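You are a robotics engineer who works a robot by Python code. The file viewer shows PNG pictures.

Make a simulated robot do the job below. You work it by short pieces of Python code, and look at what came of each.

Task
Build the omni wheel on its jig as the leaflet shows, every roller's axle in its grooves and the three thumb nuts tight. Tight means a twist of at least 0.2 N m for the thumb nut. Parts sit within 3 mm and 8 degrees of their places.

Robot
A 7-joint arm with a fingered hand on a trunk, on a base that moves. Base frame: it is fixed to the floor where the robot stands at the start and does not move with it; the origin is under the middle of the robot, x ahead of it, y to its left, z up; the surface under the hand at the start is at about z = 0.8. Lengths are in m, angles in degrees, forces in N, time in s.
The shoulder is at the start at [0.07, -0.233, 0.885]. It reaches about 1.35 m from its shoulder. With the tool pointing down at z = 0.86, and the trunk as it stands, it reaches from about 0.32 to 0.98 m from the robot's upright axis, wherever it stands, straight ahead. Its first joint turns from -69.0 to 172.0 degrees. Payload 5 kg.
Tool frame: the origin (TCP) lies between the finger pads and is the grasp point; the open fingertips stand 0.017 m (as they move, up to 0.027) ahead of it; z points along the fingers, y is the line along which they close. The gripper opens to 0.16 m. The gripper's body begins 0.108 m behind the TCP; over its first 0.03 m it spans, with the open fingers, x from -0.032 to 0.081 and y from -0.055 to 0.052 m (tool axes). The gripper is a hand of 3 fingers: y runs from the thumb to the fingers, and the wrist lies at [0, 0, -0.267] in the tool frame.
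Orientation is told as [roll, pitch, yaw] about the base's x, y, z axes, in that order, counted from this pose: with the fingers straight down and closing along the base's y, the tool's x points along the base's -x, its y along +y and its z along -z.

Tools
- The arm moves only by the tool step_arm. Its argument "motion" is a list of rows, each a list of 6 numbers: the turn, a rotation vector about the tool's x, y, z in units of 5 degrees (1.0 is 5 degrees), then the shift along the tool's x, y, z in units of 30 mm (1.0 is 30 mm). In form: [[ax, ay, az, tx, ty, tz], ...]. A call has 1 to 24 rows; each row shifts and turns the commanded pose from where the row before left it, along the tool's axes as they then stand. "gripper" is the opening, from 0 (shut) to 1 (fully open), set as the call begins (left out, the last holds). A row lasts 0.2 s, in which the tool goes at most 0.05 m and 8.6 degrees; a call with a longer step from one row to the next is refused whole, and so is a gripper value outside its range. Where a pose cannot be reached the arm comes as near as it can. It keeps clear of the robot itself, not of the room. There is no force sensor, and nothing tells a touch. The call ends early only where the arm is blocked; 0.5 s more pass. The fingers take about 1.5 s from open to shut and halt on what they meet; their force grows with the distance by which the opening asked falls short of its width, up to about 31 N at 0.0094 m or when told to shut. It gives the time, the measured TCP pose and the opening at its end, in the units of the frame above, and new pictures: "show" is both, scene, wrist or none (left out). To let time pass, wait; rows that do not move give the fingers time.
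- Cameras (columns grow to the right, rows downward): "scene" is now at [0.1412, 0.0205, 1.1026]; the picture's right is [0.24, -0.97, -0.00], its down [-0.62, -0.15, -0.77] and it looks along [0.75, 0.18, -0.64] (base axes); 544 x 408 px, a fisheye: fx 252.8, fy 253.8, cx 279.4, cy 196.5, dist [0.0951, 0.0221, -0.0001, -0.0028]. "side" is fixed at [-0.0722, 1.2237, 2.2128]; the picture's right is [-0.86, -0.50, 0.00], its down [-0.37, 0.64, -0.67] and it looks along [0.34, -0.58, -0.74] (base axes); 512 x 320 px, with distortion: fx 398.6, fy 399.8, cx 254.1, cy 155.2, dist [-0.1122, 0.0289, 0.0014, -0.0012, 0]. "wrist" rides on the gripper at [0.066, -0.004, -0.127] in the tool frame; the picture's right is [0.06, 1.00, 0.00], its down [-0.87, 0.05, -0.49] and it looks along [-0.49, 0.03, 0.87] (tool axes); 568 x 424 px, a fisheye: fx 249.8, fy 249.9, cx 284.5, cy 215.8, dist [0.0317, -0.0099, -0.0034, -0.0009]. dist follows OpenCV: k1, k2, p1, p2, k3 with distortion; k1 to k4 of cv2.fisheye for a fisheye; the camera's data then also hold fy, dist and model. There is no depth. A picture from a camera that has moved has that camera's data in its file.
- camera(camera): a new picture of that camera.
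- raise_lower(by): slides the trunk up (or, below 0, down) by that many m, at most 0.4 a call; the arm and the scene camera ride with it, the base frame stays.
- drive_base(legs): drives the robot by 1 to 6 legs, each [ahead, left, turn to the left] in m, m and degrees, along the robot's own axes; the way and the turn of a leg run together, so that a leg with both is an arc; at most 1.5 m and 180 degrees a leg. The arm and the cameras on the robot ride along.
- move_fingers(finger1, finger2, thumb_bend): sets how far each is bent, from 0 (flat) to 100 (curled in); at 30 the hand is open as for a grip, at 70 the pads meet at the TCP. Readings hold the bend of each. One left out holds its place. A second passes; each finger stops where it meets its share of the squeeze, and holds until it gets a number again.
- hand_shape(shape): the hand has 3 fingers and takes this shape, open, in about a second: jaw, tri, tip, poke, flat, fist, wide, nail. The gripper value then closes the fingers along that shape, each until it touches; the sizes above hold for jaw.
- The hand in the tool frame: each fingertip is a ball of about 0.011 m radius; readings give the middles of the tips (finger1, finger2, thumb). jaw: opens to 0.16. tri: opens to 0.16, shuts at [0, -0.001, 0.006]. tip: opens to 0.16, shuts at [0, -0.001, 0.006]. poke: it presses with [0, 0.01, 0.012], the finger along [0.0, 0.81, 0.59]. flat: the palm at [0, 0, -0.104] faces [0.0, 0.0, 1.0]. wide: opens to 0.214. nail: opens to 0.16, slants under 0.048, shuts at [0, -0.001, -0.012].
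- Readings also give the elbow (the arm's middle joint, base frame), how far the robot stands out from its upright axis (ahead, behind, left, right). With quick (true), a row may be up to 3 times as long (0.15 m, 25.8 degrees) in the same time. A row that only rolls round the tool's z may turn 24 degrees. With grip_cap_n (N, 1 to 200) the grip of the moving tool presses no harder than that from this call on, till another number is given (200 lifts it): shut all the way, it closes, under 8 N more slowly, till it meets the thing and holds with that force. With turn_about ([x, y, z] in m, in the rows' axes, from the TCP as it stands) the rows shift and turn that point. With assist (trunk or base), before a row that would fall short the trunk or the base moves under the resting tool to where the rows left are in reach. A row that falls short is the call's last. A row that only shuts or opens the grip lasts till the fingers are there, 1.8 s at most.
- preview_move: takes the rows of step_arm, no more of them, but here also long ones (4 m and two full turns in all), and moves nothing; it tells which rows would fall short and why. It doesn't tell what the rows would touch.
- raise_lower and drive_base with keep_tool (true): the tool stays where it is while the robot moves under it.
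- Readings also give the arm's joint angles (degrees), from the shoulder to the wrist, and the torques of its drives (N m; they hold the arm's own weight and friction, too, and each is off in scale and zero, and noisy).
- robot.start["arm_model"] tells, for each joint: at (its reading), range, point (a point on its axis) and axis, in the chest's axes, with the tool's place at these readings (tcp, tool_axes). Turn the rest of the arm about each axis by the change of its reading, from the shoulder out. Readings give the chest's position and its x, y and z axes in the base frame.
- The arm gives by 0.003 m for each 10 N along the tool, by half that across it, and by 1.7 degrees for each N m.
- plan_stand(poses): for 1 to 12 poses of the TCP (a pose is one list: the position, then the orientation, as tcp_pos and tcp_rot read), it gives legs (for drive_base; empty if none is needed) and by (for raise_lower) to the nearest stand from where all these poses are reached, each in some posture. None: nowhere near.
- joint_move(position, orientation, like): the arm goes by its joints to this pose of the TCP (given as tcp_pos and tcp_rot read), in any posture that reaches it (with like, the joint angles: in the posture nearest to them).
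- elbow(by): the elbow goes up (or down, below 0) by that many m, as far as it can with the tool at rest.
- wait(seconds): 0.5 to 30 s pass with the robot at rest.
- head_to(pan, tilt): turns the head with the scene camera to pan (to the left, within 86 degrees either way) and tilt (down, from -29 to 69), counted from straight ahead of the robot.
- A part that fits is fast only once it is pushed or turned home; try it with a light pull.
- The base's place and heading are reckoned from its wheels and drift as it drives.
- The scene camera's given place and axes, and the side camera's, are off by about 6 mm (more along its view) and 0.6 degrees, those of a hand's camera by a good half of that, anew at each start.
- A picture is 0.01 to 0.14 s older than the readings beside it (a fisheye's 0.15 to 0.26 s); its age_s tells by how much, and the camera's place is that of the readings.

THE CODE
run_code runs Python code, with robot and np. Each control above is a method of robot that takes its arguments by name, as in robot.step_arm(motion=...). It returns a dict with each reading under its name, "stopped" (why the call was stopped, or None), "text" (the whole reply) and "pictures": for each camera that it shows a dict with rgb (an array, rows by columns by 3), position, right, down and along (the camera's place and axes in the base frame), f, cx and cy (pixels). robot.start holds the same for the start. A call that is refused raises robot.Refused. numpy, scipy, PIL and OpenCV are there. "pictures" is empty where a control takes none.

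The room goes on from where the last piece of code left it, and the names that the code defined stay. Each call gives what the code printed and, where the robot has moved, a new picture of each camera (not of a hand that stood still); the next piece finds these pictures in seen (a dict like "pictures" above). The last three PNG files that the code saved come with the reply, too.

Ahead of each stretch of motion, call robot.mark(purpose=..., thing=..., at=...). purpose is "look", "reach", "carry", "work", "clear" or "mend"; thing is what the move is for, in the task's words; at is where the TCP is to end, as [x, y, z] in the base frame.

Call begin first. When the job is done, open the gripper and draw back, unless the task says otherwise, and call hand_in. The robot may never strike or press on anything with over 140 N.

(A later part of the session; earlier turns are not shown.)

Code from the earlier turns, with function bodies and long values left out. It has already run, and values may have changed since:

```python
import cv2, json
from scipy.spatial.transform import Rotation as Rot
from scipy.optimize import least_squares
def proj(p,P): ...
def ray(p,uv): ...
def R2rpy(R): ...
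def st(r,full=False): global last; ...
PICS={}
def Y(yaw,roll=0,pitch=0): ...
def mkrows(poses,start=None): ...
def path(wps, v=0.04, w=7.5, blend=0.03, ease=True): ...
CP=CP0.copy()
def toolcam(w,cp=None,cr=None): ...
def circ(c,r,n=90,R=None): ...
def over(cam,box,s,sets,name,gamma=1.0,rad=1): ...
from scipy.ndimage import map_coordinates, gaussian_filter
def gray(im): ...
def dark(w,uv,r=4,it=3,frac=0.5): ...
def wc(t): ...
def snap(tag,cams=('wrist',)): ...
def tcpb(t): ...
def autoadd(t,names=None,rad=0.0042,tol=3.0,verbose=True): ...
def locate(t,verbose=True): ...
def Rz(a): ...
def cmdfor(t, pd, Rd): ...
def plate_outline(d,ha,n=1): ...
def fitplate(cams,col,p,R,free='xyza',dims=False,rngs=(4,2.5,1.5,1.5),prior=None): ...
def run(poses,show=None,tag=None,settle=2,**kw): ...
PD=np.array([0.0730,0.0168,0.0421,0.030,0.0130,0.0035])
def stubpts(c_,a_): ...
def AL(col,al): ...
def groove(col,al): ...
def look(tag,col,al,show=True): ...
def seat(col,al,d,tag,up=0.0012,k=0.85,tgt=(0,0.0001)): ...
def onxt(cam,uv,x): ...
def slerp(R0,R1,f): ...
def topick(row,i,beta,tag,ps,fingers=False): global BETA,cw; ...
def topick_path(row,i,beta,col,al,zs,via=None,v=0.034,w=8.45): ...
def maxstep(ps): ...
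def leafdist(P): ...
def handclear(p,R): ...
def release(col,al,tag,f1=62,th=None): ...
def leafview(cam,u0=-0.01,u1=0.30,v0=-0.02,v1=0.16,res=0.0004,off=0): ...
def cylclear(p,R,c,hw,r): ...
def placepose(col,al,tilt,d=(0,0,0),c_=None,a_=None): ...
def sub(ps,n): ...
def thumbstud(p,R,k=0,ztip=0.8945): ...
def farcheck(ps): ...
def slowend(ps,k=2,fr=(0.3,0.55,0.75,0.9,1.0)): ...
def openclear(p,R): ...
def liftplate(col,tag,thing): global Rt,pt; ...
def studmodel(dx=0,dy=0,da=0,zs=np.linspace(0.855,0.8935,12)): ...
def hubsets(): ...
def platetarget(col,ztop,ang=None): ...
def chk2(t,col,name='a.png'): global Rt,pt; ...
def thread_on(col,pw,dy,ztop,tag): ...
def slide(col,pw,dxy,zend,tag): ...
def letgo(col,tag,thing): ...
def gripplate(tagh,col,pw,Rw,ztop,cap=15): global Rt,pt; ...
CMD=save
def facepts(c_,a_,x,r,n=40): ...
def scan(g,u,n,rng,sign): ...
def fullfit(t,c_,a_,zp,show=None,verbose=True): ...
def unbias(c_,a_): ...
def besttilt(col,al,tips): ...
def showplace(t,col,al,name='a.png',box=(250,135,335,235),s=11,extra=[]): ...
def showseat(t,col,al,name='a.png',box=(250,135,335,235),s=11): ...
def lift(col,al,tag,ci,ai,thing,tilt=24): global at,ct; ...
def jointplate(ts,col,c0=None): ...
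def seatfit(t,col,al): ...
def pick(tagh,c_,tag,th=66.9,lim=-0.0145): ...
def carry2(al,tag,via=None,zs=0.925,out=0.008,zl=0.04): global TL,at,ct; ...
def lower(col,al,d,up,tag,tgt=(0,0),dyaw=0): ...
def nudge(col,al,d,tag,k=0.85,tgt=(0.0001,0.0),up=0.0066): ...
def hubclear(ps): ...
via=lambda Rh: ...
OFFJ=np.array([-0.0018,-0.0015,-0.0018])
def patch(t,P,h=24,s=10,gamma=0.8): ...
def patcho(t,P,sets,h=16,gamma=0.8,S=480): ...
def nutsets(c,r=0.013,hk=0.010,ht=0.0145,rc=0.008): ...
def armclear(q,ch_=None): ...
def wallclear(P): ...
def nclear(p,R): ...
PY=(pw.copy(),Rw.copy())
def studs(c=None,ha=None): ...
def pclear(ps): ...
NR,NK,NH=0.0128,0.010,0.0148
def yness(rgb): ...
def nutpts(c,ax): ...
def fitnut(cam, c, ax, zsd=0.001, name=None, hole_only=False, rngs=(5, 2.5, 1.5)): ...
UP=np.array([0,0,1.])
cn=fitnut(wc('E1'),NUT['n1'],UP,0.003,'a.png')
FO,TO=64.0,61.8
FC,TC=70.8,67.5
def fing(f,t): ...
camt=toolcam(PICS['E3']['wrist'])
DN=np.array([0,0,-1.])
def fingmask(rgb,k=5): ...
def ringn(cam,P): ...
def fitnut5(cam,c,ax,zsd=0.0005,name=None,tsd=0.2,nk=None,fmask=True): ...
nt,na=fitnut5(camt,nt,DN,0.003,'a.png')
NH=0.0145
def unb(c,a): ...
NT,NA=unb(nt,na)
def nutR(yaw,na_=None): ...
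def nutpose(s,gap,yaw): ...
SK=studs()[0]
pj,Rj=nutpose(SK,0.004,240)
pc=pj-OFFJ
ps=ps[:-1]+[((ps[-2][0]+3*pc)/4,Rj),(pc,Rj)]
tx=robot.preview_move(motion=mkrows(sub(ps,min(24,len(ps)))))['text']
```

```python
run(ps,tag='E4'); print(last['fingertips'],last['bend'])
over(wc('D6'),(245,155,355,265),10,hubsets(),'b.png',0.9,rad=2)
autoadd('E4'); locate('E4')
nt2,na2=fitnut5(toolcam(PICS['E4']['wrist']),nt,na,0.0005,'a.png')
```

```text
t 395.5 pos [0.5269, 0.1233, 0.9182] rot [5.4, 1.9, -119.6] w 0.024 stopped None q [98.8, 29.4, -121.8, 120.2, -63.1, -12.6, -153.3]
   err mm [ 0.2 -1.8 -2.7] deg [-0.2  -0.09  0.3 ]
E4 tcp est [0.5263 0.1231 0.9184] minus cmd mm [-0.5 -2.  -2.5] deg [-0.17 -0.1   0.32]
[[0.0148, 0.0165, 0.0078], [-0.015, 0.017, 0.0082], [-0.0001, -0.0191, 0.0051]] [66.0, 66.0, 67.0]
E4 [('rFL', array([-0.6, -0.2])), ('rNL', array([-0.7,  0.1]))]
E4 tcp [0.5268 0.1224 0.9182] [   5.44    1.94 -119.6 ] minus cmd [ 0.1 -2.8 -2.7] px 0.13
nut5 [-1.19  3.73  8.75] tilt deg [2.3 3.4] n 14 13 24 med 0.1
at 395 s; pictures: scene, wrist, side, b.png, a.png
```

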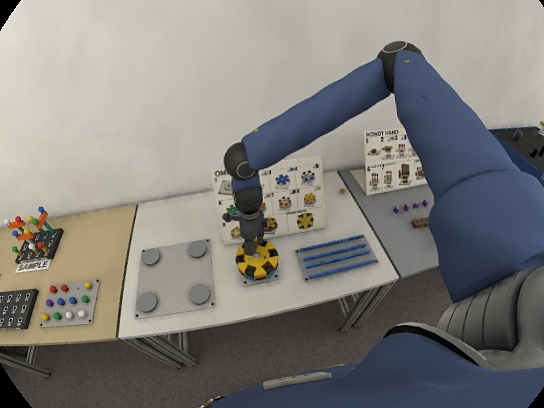

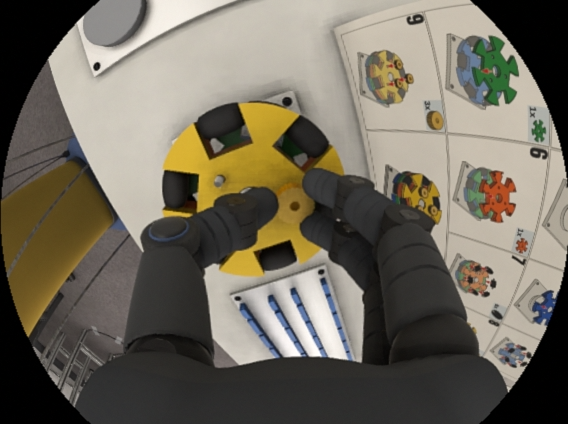

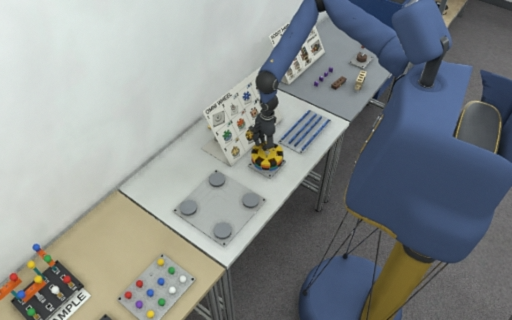

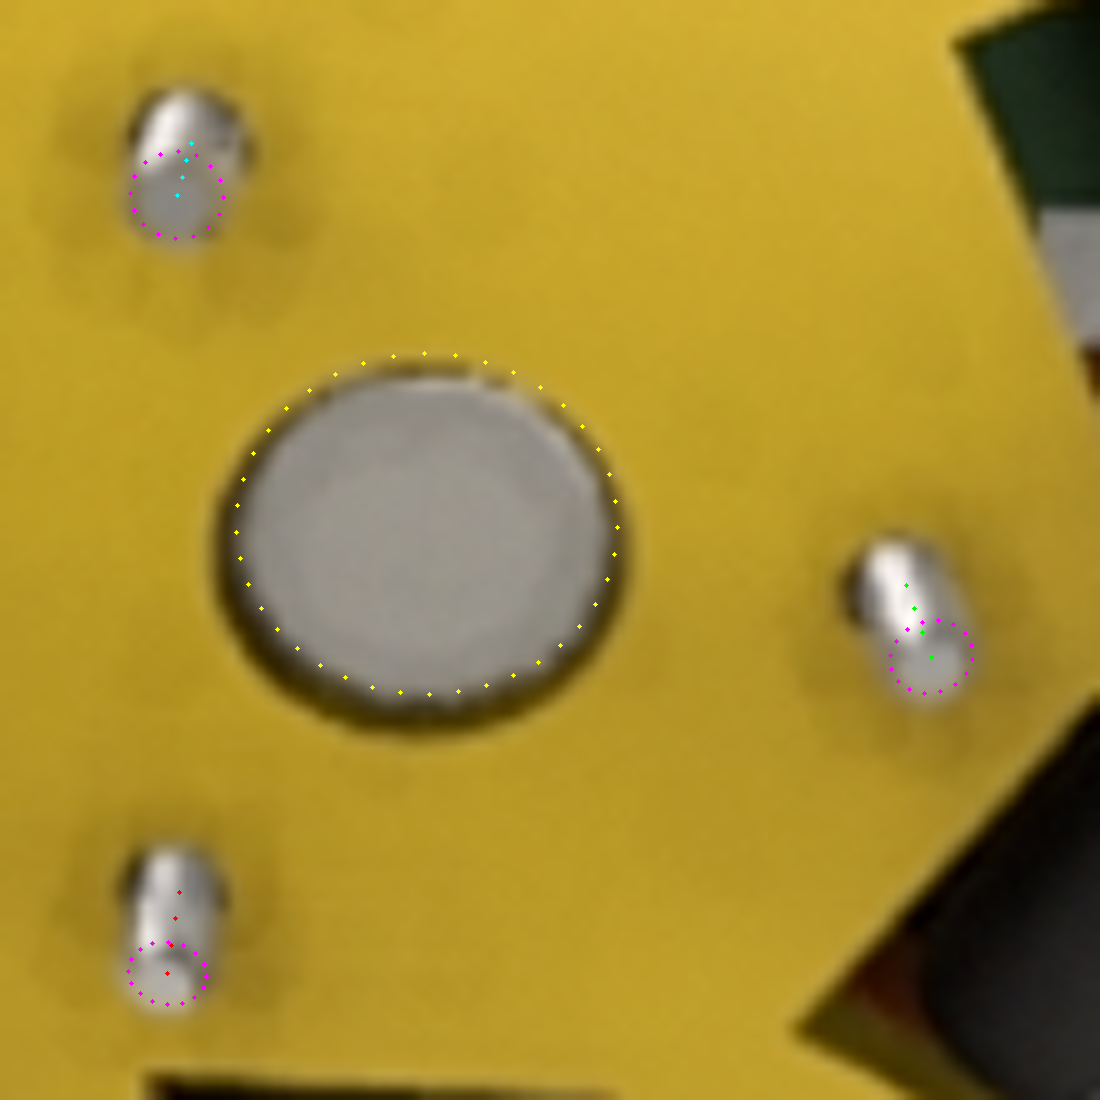

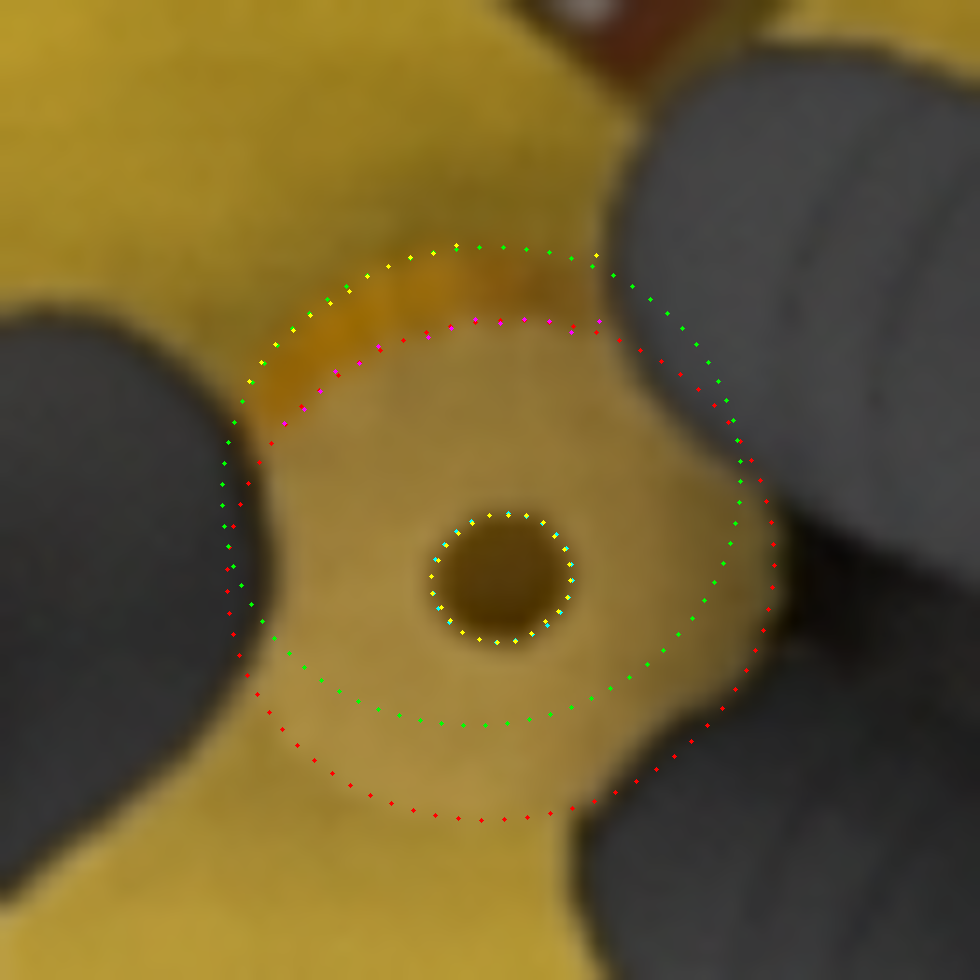

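```python
pY6,RY6,_=fitplate([wc('D6')],'yellow',PY[0],Rz(-37.6),free='xyza')
SREL=[RY6.T@(s+[0,0,0.0005]-pY6) for s in studs()]; print(np.round(np.array(SREL)*1e3,2))
WH=[pY6.copy(),RY6.copy()]
def wheel(t,show=None):
    autoadd(t,verbose=False); locate(t,verbose=False)
    p,R,_=fitplate([wc(t)],'yellow',WH[0],WH[1],free='xyza',rngs=(3,2,1.5,1.5)); WH[0],WH[1]=p,R
    S=[p+R@s for s in SREL]
    if show:
        u=proj(wc(t),p)[0]; P,_=plate_outline(PD,30)
        over(wc(t),(max(int(u[0])-110,0),max(int(u[1])-105,0),int(u[0])+110,int(u[1])+105),5,[P@R.T+p,np.vstack([circ(s,0.0025,12) for s in S])],show,0.85,rad=1)
    return S
def nutrel(t,k,S,nt_=None,na_=None):
    nt_=NT if nt_ is None else nt_; na_=NA if na_ is None else na_
    p,R=tcpb(t); top=p+R@nt_; ax=R@na_; bot=top-ax*NH; d=bot-S[k]
    print(t,'nut bottom - stud tip mm',np.round(d*1e3,2),'tilt',np.round(np.degrees(ax[:2]),1),'tcp-cmd',np.round((p-PICS[t]['cmd'][0])*1e3,1),'tq',PICS[t]['r']['joint torques']); return d,ax
NT,NA=unb(nt2,(na+na2)/np.linalg.norm(na+na2)); print(NT,NA)
S=wheel('E4','b.png'); d,ax=nutrel('E4',0,S)
```

```text
yellow p [0.5003 0.1251 0.8836] rpy [  0.     0.   -37.56] n 147 med px 0.13 sd [0.04 0.03 0.06 0.92] 
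[[ 25.16  14.59  10.92]
 [-26.8   14.27  10.92]
 [ -0.54 -30.57  10.92]]
[-0.0002  0.0036  0.0069] [ 0.0305  0.0782 -0.9965]
yellow p [0.5011 0.1243 0.8826] rpy [  0.     0.   -37.68] n 80 med px 0.15 sd [0.06 0.05 0.14 1.4 ] 
E4 nut bottom - stud tip mm [ 0.81 -0.31  3.69] tilt [-0.9  0.3] tcp-cmd [ 0.1 -2.8 -2.7] tq [42.87, 0.47, 20.57, -1.44, 0.15, -0.16, 0.02]
at 395 s; pictures: b.png
```

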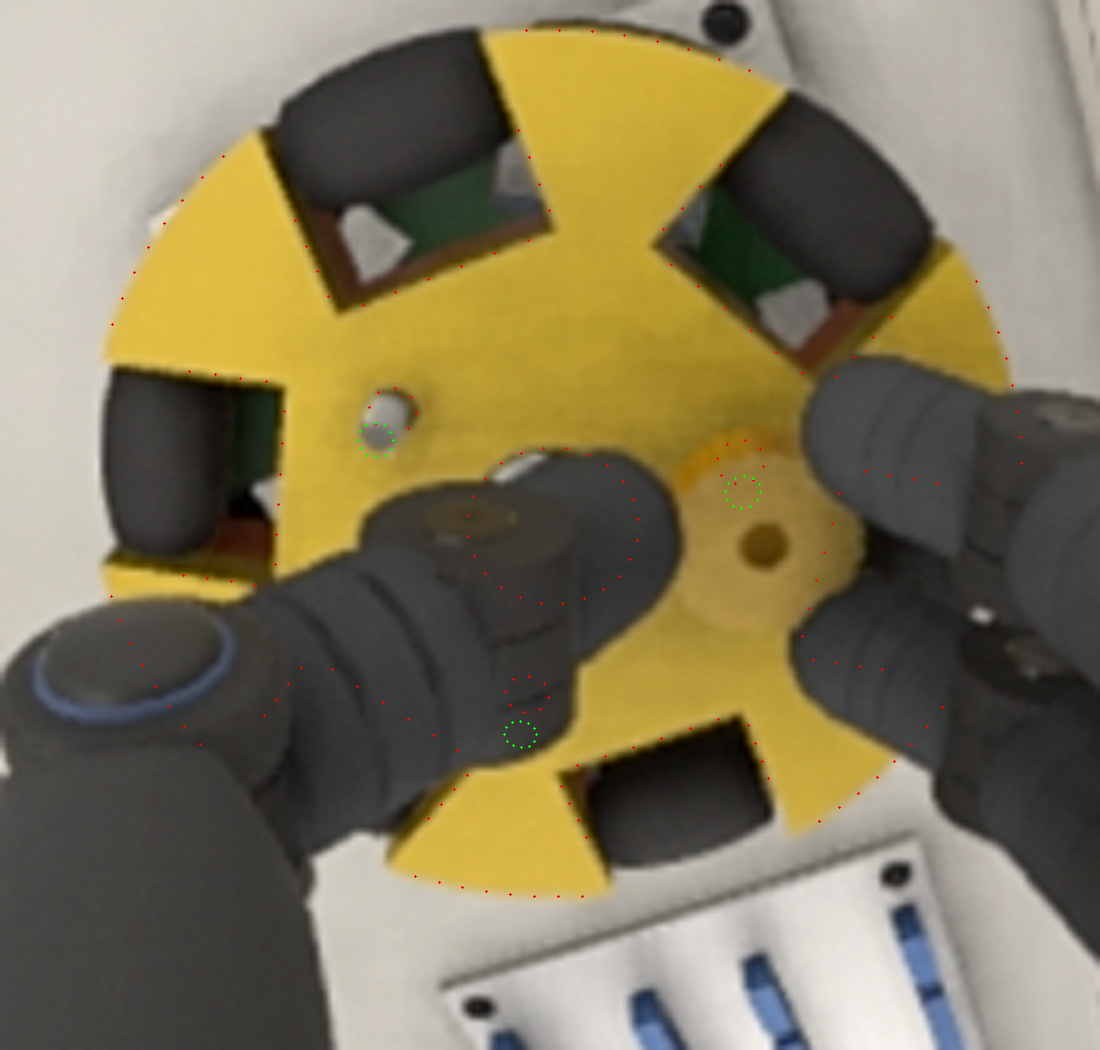

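```python
dl=np.r_[-d[:2]*0.9,-d[2]-0.002]
run([(CMD[0]+dl*f,CMD[1]) for f in ([1,1,0.2],[1,1,0.5],[1,1,0.78],[1,1,1])],tag='E5'); print(last['fingertips'],last['bend'])
S=wheel('E5')
nt2,na2=fitnut5(toolcam(PICS['E5']['wrist']),nt2,na2,0.002,'a.png')
d,ax=nutrel('E5',0,S)
```

```text
t 397.1 pos [0.5248, 0.1252, 0.9148] rot [5.4, 1.9, -119.6] w 0.0239 stopped None q [98.6, 29.1, -122.5, 120.0, -62.4, -13.0, -153.2]
   err mm [-1.2 -0.2 -0.4] deg [-0.2  -0.09  0.3 ]
E5 tcp est [0.5251 0.1243 0.9152] minus cmd mm [-0.9 -1.1  0. ] deg [-0.16 -0.11  0.27]
[[0.0148, 0.0165, 0.0078], [-0.015, 0.017, 0.0082], [0.0001, -0.0183, 0.0048]] [66.0, 66.0, 67.0]
yellow p [0.5006 0.1254 0.8833] rpy [  0.     0.   -37.54] n 79 med px 0.14 sd [0.06 0.05 0.13 1.38] 
nut5 [-0.71  3.47  6.97] tilt deg [3.7 5.6] n 16 19 24 med 0.12
E5 nut bottom - stud tip mm [-0.33 -0.24 -0.63] tilt [-0.9  0.3] tcp-cmd [-0.8 -1.8 -0.6] tq [42.51, 0.05, 19.88, 0.23, 0.11, -0.39, 0.2]
at 397 s; pictures: scene, wrist, side, a.png
```

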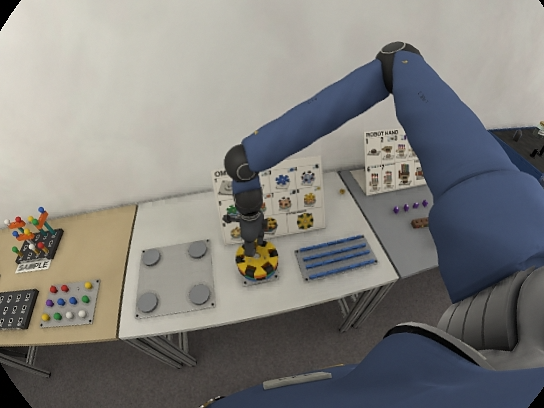

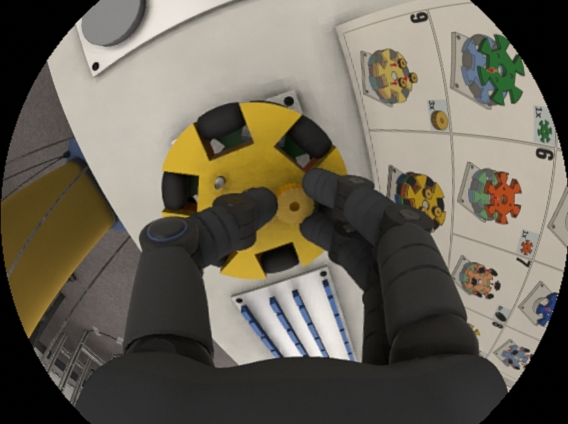

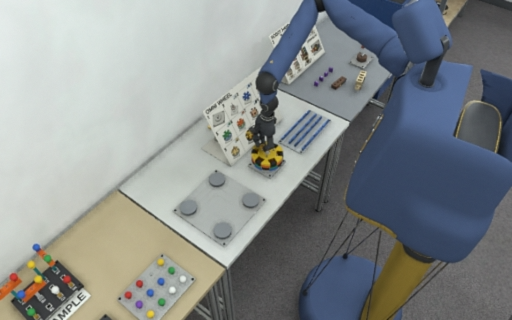

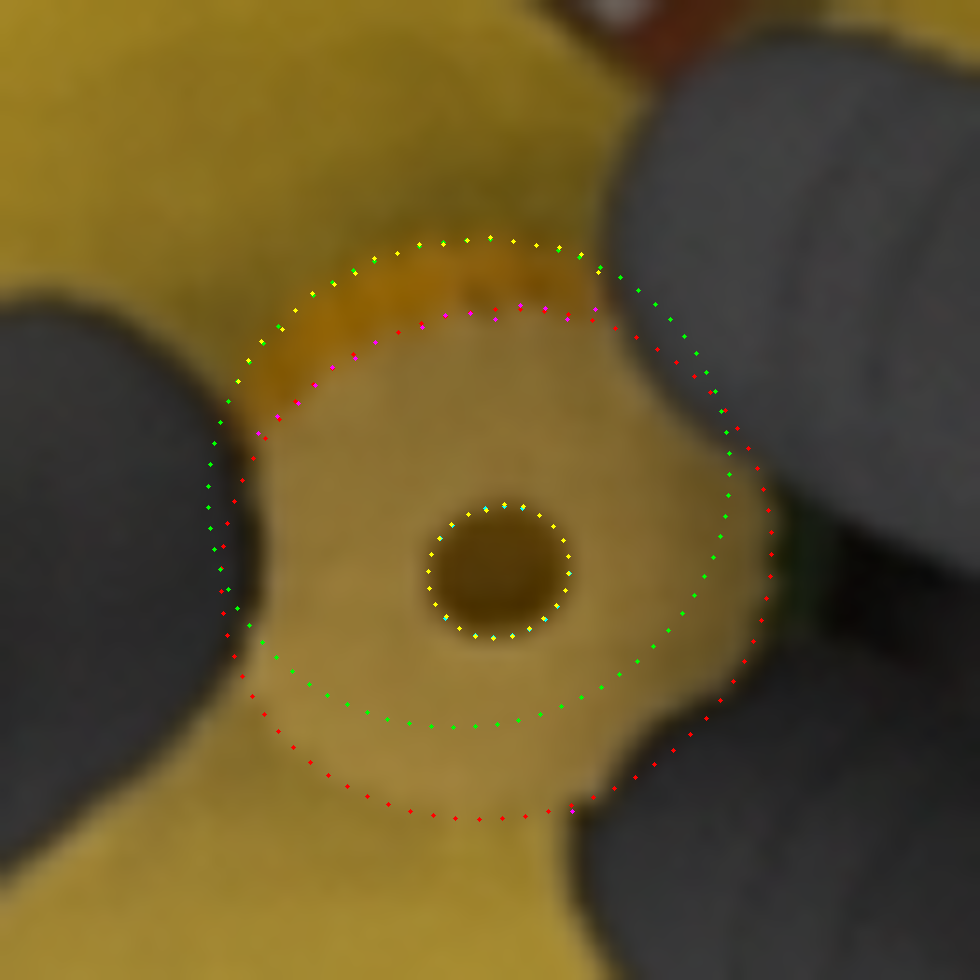

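```python
def twist(ang,dz,b,step=8.4,ease=True):
    # clockwise by ang about the upright through the tool point b, sinking dz
    n=int(np.ceil(abs(ang)/step+(1 if ease else 0))); wt=np.ones(n)
    if ease and n>2: wt[0]=wt[-1]=0.5
    f=np.cumsum(wt)/wt.sum(); P0=CMD[0]+CMD[1]@b
    return [(P0-[0,0,dz*x]-Rz(-ang*x)@CMD[1]@b,Rz(-ang*x)@CMD[1]) for x in f]
robot.mark(purpose='work',thing='first thumb nut: screw it down',at=[float(v) for v in SK[:2]]+[0.903])
NB=NT-NA*NH
ps=twist(170,0.0015,NB); print(len(ps),maxstep(ps))
run(ps,tag='E6'); print(last['fingertips'],last['bend'])
S=wheel('E6')
nt2,na2=fitnut5(toolcam(PICS['E6']['wrist']),nt2,na2,0.002,'a.png')
d,ax=nutrel('E6',0,S)
```

```text
22 [8.1 0.6]
t 402.0 pos [0.5328, 0.1212, 0.912] rot [5.1, 2.2, 70.3] w 0.0239 stopped None q [91.0, 31.9, -111.1, 111.8, -72.0, -1.6, 8.4]
   err mm [-1.2 -0.7 -1.7] deg [-0.2  -0.06  0.21]
E6 tcp est [0.5332 0.1207 0.912 ] minus cmd mm [-0.8 -1.2 -1.7] deg [-0.16 -0.08  0.2 ]
[[0.0148, 0.0165, 0.0078], [-0.015, 0.017, 0.0082], [-0.0001, -0.018, 0.0046]] [66.0, 66.0, 66.0]
yellow p [0.5003 0.1249 0.883 ] rpy [  0.     0.   -37.64] n 86 med px 0.19 sd [0.06 0.07 0.13 1.36] 
nut5 [-1.07  3.66  7.7 ] tilt deg [ 0.8 10. ] n 30 17 24 med 0.15
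E6 nut bottom - stud tip mm [-0.99  0.56 -3.09] tilt [0.7 0.2] tcp-cmd [-1.6 -1.5 -1.8] tq [44.8, 1.22, 21.31, -0.67, -0.25, 0.23, 0.16]
at 402 s; pictures: scene, wrist, side, a.png
```

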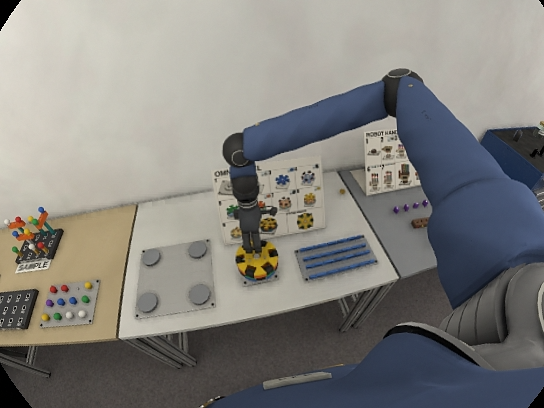

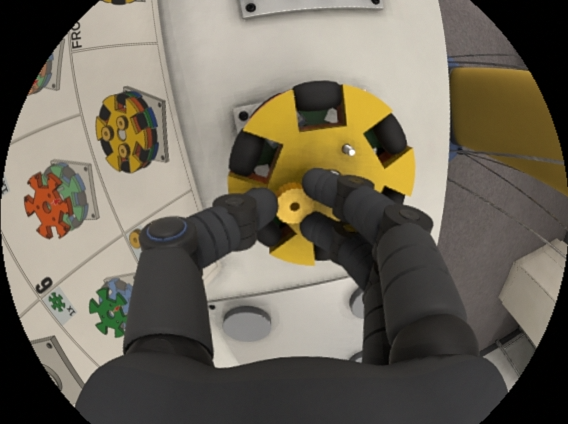

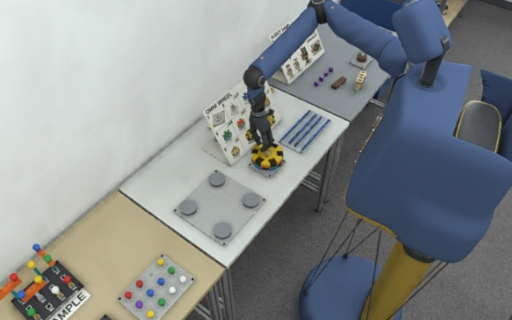

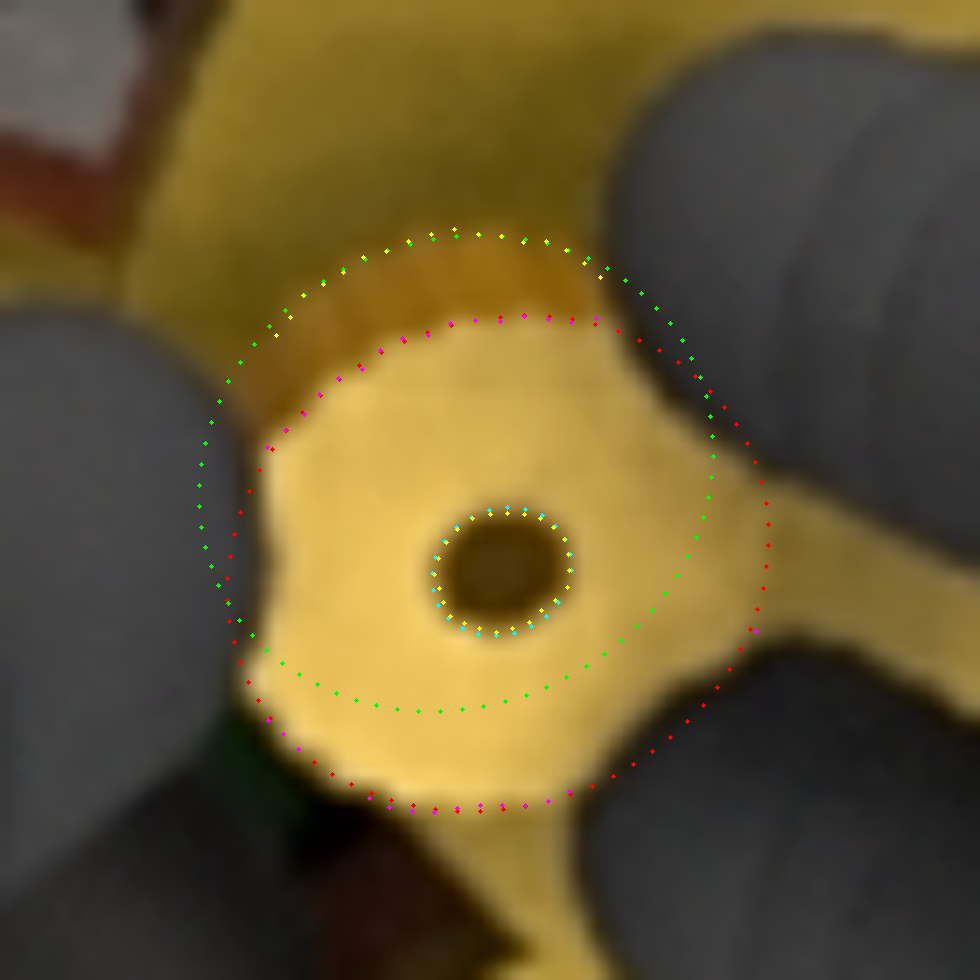

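```python
NT,_=unb(nt2,na2); p_,R_=tcpb('E6'); top=p_+R_@NT; e=top-S[0]; print('top - stud',np.round(e*1e3,2))
ps=twist(150,0.0018,NT); f=np.minimum(np.arange(1,len(ps)+1)/3,1)
ps=[(p_-np.r_[e[:2],0]*0.9*x,R_) for (p_,R_),x in zip(ps,f)]
run(ps,tag='E7'); print(last['fingertips'],last['bend'])
S=wheel('E7')
nt2,na2=fitnut5(toolcam(PICS['E7']['wrist']),nt2,na2,0.002,'a.png')
NT,NA2=unb(nt2,na2); d,ax=nutrel('E7',0,S,NT,NA2)
```

```text
top - stud [-0.68  0.46 12.46]
t 406.8 pos [0.5258, 0.1199, 0.9106] rot [5.6, 1.8, -79.8] w 0.0238 stopped None q [85.4, 36.9, -104.9, 119.3, -72.7, -16.8, 160.4]
   err mm [-1.  -2.  -1.3] deg [-0.16 -0.41  0.09]
E7 tcp est [0.5262 0.1197 0.9119] minus cmd mm [-0.6 -2.3 -0. ] deg [-0.15 -0.4   0.08]
[[0.0148, 0.0165, 0.0078], [-0.0148, 0.019, 0.0078], [0.0, -0.0179, 0.0034]] [66.0, 65.0, 66.0]
yellow p [0.5014 0.1256 0.8834] rpy [  0.     0.   -38.22] n 96 med px 0.14 sd [0.04 0.04 0.12 1.21] 
nut5 [-1.45  3.8   8.48] tilt deg [0.2 3.9] n 13 16 24 med 0.15
E7 nut bottom - stud tip mm [ 0.77  0.06 -3.8 ] tilt [-0.9 -2.7] tcp-cmd [-0.4 -1.5 -0.7] tq [41.78, 0.89, 21.95, -0.14, 0.34, -0.3, 0.02]
at 407 s; pictures: scene, wrist, side, a.png
```

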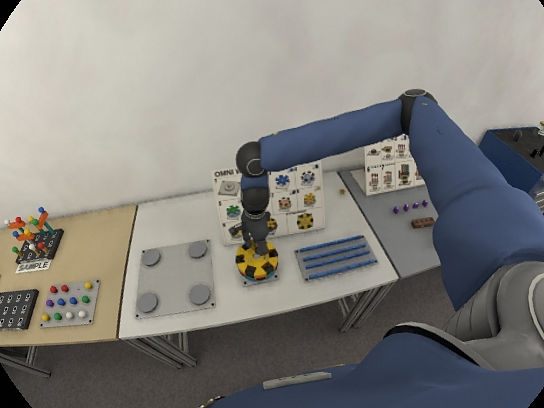

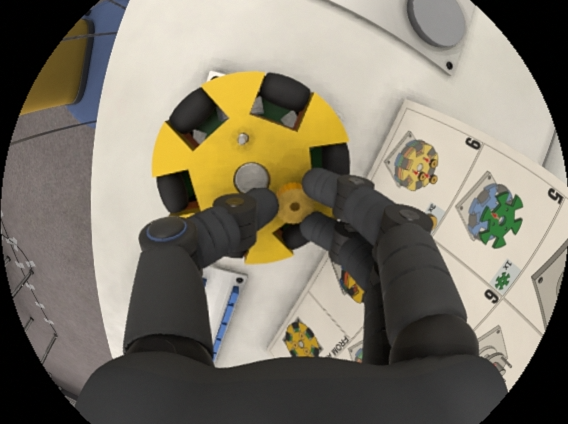

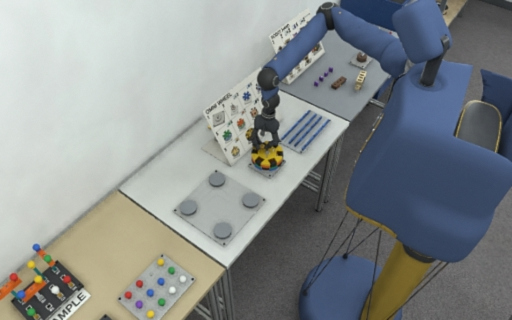

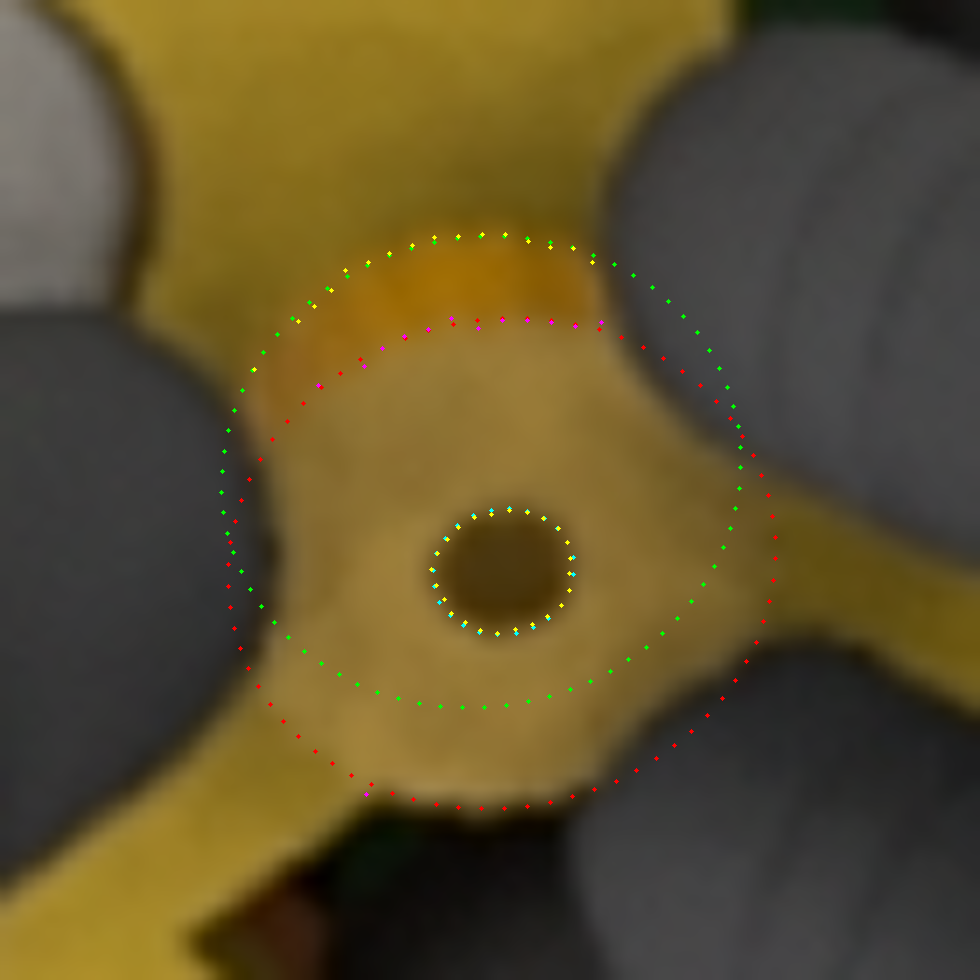

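```python
fing(62.5,TO); snap('E8')
S=wheel('E8'); p_,R_=tcpb('E8')
def holeon(t,S,k,z0,name=None):
    # height of the nut's top over the stud's tip, from its hole on the stud's axis
    cam=wc(t); gg=gaussian_filter(gray(cam['rgb']),0.5); c=np.r_[S[k][:2],S[k][2]+z0]; side=np.cross(UP,c-cam['position']); side/=np.linalg.norm(side)
    u=proj(cam,c)[0]; v=dark(PICS[t]['wrist'],u,8,it=5); r_=ray(cam,v[None])[0]
    A=np.c_[r_,-UP,-side]; x=np.linalg.solve(A,S[k]-cam['position']); c=S[k]+UP*x[1]+side*x[2]
    for rng in (2,1.2):
        uh,nh=ringn(cam,circ(c,0.0033,24)); Eh,sh=scan(gg,uh,nh,rng,1); ok=sh>4
        s=least_squares(lambda y:(((proj(cam,circ(c+UP*(y[0]-1)+side*(y[1]-1),0.0033,24))-Eh)*nh).sum(1)+(y[2]-1)*1000)[ok],np.ones(3),x_scale=1e-3,loss='cauchy',f_scale=0.5,diff_step=1e-6); c=c+UP*(s.x[0]-1)+side*(s.x[1]-1)
    h=c[2]-S[k][2]; print(t,'nut top over stud tip',round(h*1e3,2),'over cover',round((c[2]-WH[0][2])*1e3,2),'sideways',round((c-S[k])@side*1e3,2),'n',ok.sum())
    if name:
        u=proj(cam,c)[0]; over(cam,(int(u[0])-40,int(u[1])-45,int(u[0])+40,int(u[1])+35),12,[circ(c,NR,60),circ(c-UP*NK,NR,60),circ(c,0.0033,20),circ(S[k],0.0025,12)],name,0.85,rad=2)
    return h
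h=holeon('E8',S,0,0.0107,'a.png'); h7=holeon('E7',wheel('E7'),0,0.0107); S=wheel('E8')
```

```text
t 407.9 pos [0.5254, 0.1198, 0.9101] rot [5.7, 1.8, -79.9] w 0.0435 stopped None q [85.3, 36.9, -104.9, 119.4, -72.7, -16.9, 160.4]
    [[0.0143, 0.0263, 0.0071], [-0.0149, 0.0262, 0.0061], [-0.0002, -0.0303, 0.0047]] [62.0, 62.0, 61.0]
E8 tcp est [0.5255 0.12   0.9106] minus cmd mm [-1.3 -1.9 -1.3] deg [-0.19 -0.49  0.08]
yellow p [0.5005 0.1253 0.8833] rpy [  0.     0.   -37.75] n 99 med px 0.12 sd [0.04 0.04 0.11 1.11] 
E8 nut top over stud tip 8.59 over cover 19.52 sideways 0.58 n 24
yellow p [0.5014 0.1256 0.8834] rpy [  0.     0.   -38.22] n 96 med px 0.14 sd [0.04 0.04 0.12 1.21] 
E7 nut top over stud tip 12.23 over cover 23.15 sideways 0.18 n 24
yellow p [0.5005 0.1253 0.8833] rpy [  0.     0.   -37.75] n 99 med px 0.12 sd [0.04 0.04 0.11 1.11]
at 408 s; pictures: scene, wrist, side, a.png
```

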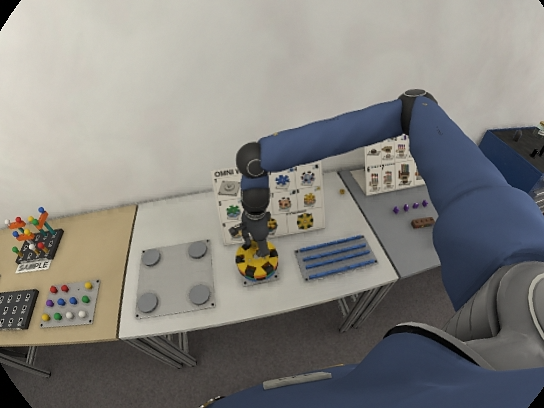

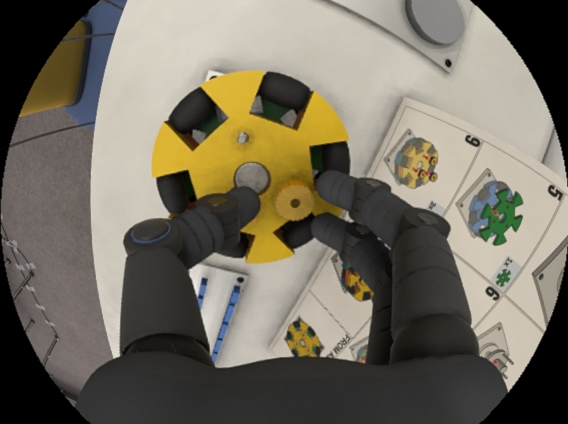

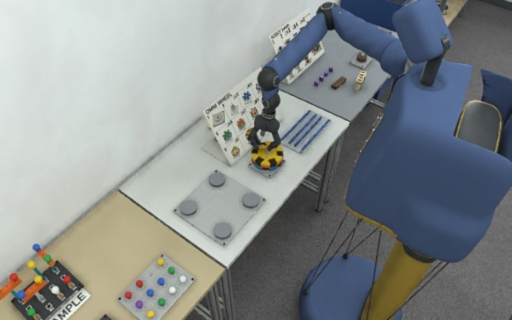

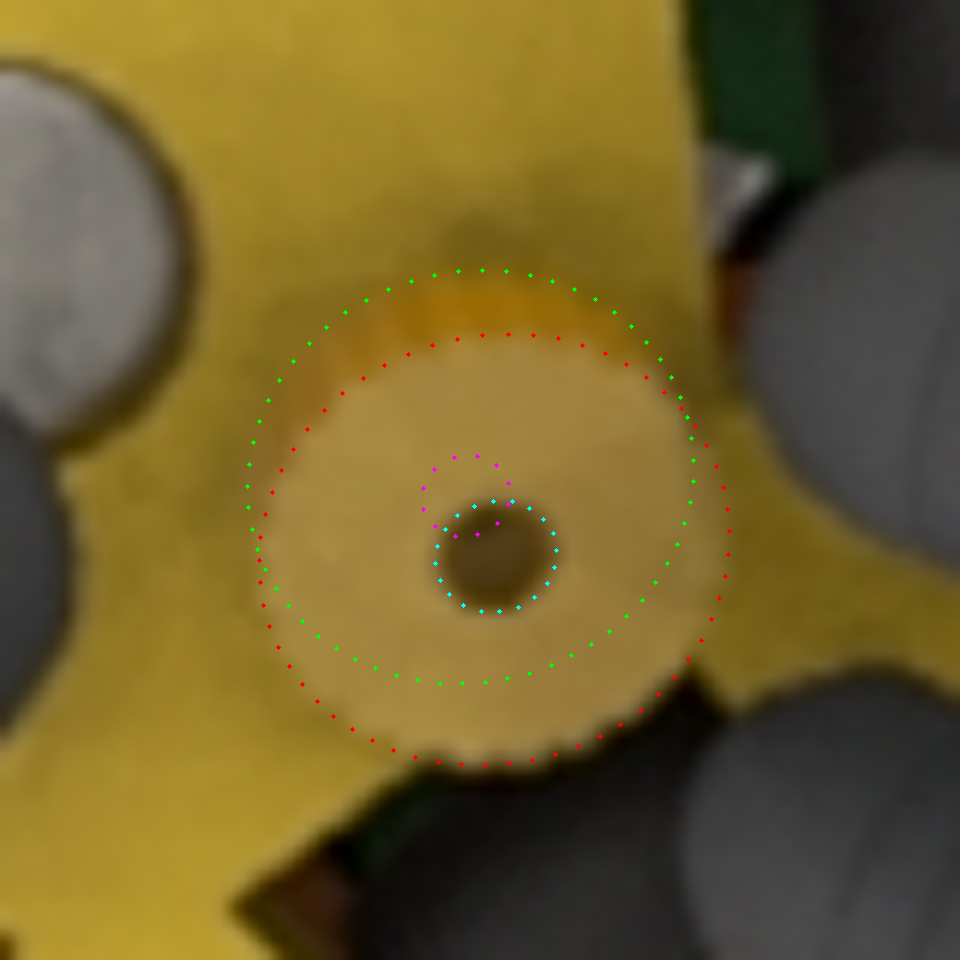

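```python
def rollposes(ang,p=None,R=None,step=23.5):
    # ang>0: counterclockwise from above (wind back); pure rolls about the tool's z
    p=CMD[0].copy() if p is None else p; R=CMD[1] if R is None else R
    n=int(np.ceil(abs(ang)/step+0.8)); wt=np.ones(n)
    if n>2: wt[0]=wt[-1]=0.6
    f=np.cumsum(wt)/wt.sum(); return [(p,R@Rz(-ang*x)) for x in f]
_mk=mkrows
def mkrows(poses,start=None): return [[0.0 if abs(v)<1e-7 else v for v in r] for r in _mk(poses,start)]
print(fitnut5(wc('E8'),S[0]+[0,0,0.009],UP,0.004)[0]-S[0])
pc,Rc=cmdfor('E8',np.r_[S[0][:2],0.9060],Y(-68)); print(np.round((pc-CMD[0])*1e3,1),R2rpy(Rc))
ps=[((CMD[0]+pc)/2,slerp(CMD[1],Rc,0.5)),(pc,Rc)]+rollposes(310,pc,Rc)
print(len(ps),maxstep(ps[:2]),R2rpy(ps[-1][1]))
run(ps,tag='E9',grip_cap_n=9)
S=wheel('E9'); h=holeon('E9',S,0,0.0086,'a.png'); p_,R_=tcpb('E9'); print('tcp - stud',np.round((p_-S[0])*1e3,2),np.round(R2rpy(R_),2))
print(fitnut5(wc('E9'),S[0]+[0,0,h],UP,0.004)[0]-S[0])
```

```text
nut5 [530.47 120.8  900.51] tilt deg [-3.   1.4] n 28 19 24 med 0.13
[ 0.0012 -0.0007  0.0063]
[ 3.9  1.8 -4.9] [ -0.3784   0.3689 -68.0724]
16 [6.6 3.3] [  -0.5258   -0.0527 -118.0709]
t 412.2 pos [0.5284, 0.1223, 0.9055] rot [-0.1, -0.3, -117.9] w 0.0439 stopped None q [103.2, 25.9, -129.9, 116.5, -54.8, -3.6, -157.0]
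   err mm [-2.3 -1.4 -1.5] deg [-0.42 -0.26  0.17]
E9 tcp est [0.5281 0.1222 0.9061] minus cmd mm [-2.6 -1.6 -0.9] deg [-0.47 -0.31  0.16]
yellow p [0.5001 0.1243 0.8826] rpy [  0.    0.  -37.7] n 91 med px 0.13 sd [0.06 0.06 0.12 1.31] 
E9 nut top over stud tip 7.38 over cover 18.31 sideways 0.48 n 24
tcp - stud [-0.42  1.13 11.41] [   0.     -0.29 -117.84]
nut5 [529.32 120.28 901.32] tilt deg [0.8 2. ] n 41 26 24 med 0.19
[ 0.0004 -0.0002  0.0078]
at 412 s; pictures: scene, wrist, side, a.png
```

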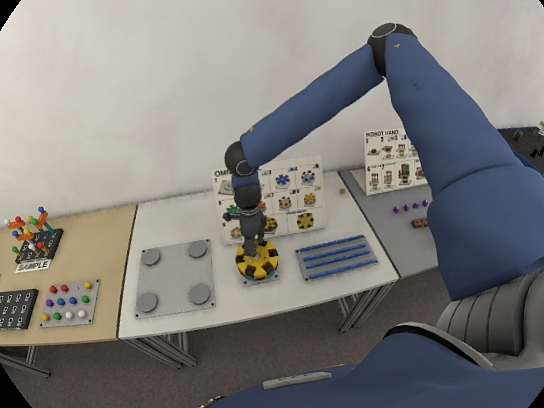

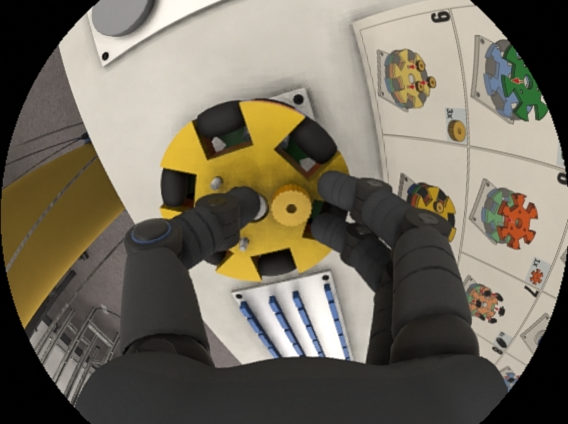

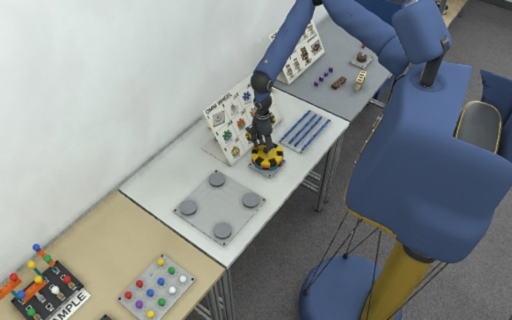

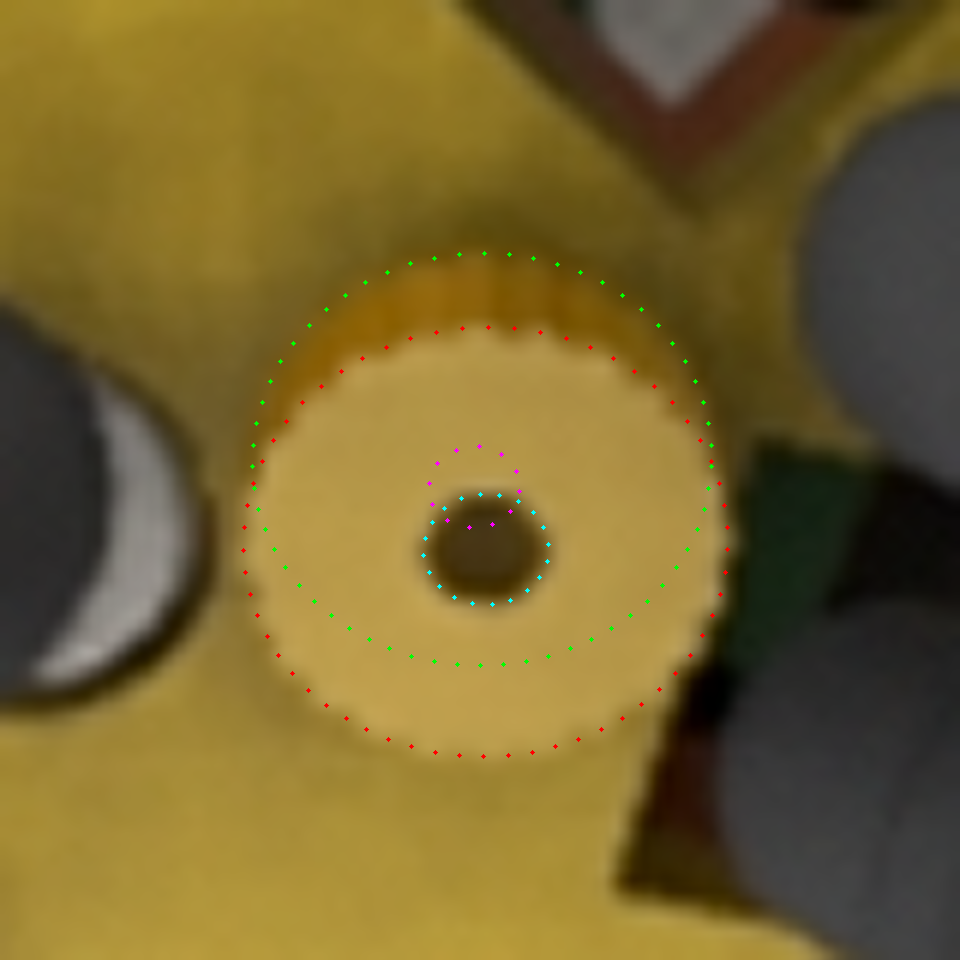

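```python
run([(CMD[0]+np.array([0.0006,-0.0011,-0.0012]),CMD[1])])
fing(70,65.9); snap('E10')
S=wheel('E10'); h=holeon('E10',S,0,0.0075,'b.png'); p_,R_=tcpb('E10'); print('tcp - stud',np.round((p_-S[0])*1e3,2),np.round(R2rpy(R_),2))
print(fitnut5(toolcam(PICS['E10']['wrist']),R_.T@(S[0]+[0,0,h]-p_),DN,0.002))
```

```text
t 412.7 pos [0.5297, 0.1212, 0.9043] rot [-0.2, -0.3, -118.0] w 0.0439 stopped None q [103.2, 26.0, -129.9, 116.3, -54.8, -3.5, -157.2]
   err mm [-1.6 -1.4 -1.5] deg [-0.37 -0.17  0.07]
t 414.0 pos [0.5295, 0.1213, 0.9039] rot [-0.1, -0.3, -118.0] w 0.0261 stopped None q [103.2, 26.0, -129.9, 116.3, -54.7, -3.6, -157.1]
    [[0.0156, 0.0153, 0.008], [-0.0152, 0.015, 0.0072], [-0.0003, -0.023, 0.0048]] [67.0, 67.0, 64.0]
E10 tcp est [0.5295 0.1217 0.9039] minus cmd mm [-1.8 -0.9 -1.9] deg [-0.49 -0.29  0.12]
yellow p [0.5    0.1244 0.8823] rpy [  0.     0.   -37.65] n 78 med px 0.13 sd [0.06 0.06 0.12 1.31] 
E10 nut top over stud tip 7.5 over cover 18.42 sideways 0.37 n 24
tcp - stud [ 0.08 -0.34 10.91] [  -0.02   -0.37 -117.99]
nut5 [-0.04  0.25  3.97] tilt deg [ 0.1 -1.3] n 31 21 24 med 0.14
(array([-0.    ,  0.0003,  0.004 ]), array([ 0.001 , -0.0229, -0.9997]))
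at 414 s; pictures: scene, wrist, side, b.png
```

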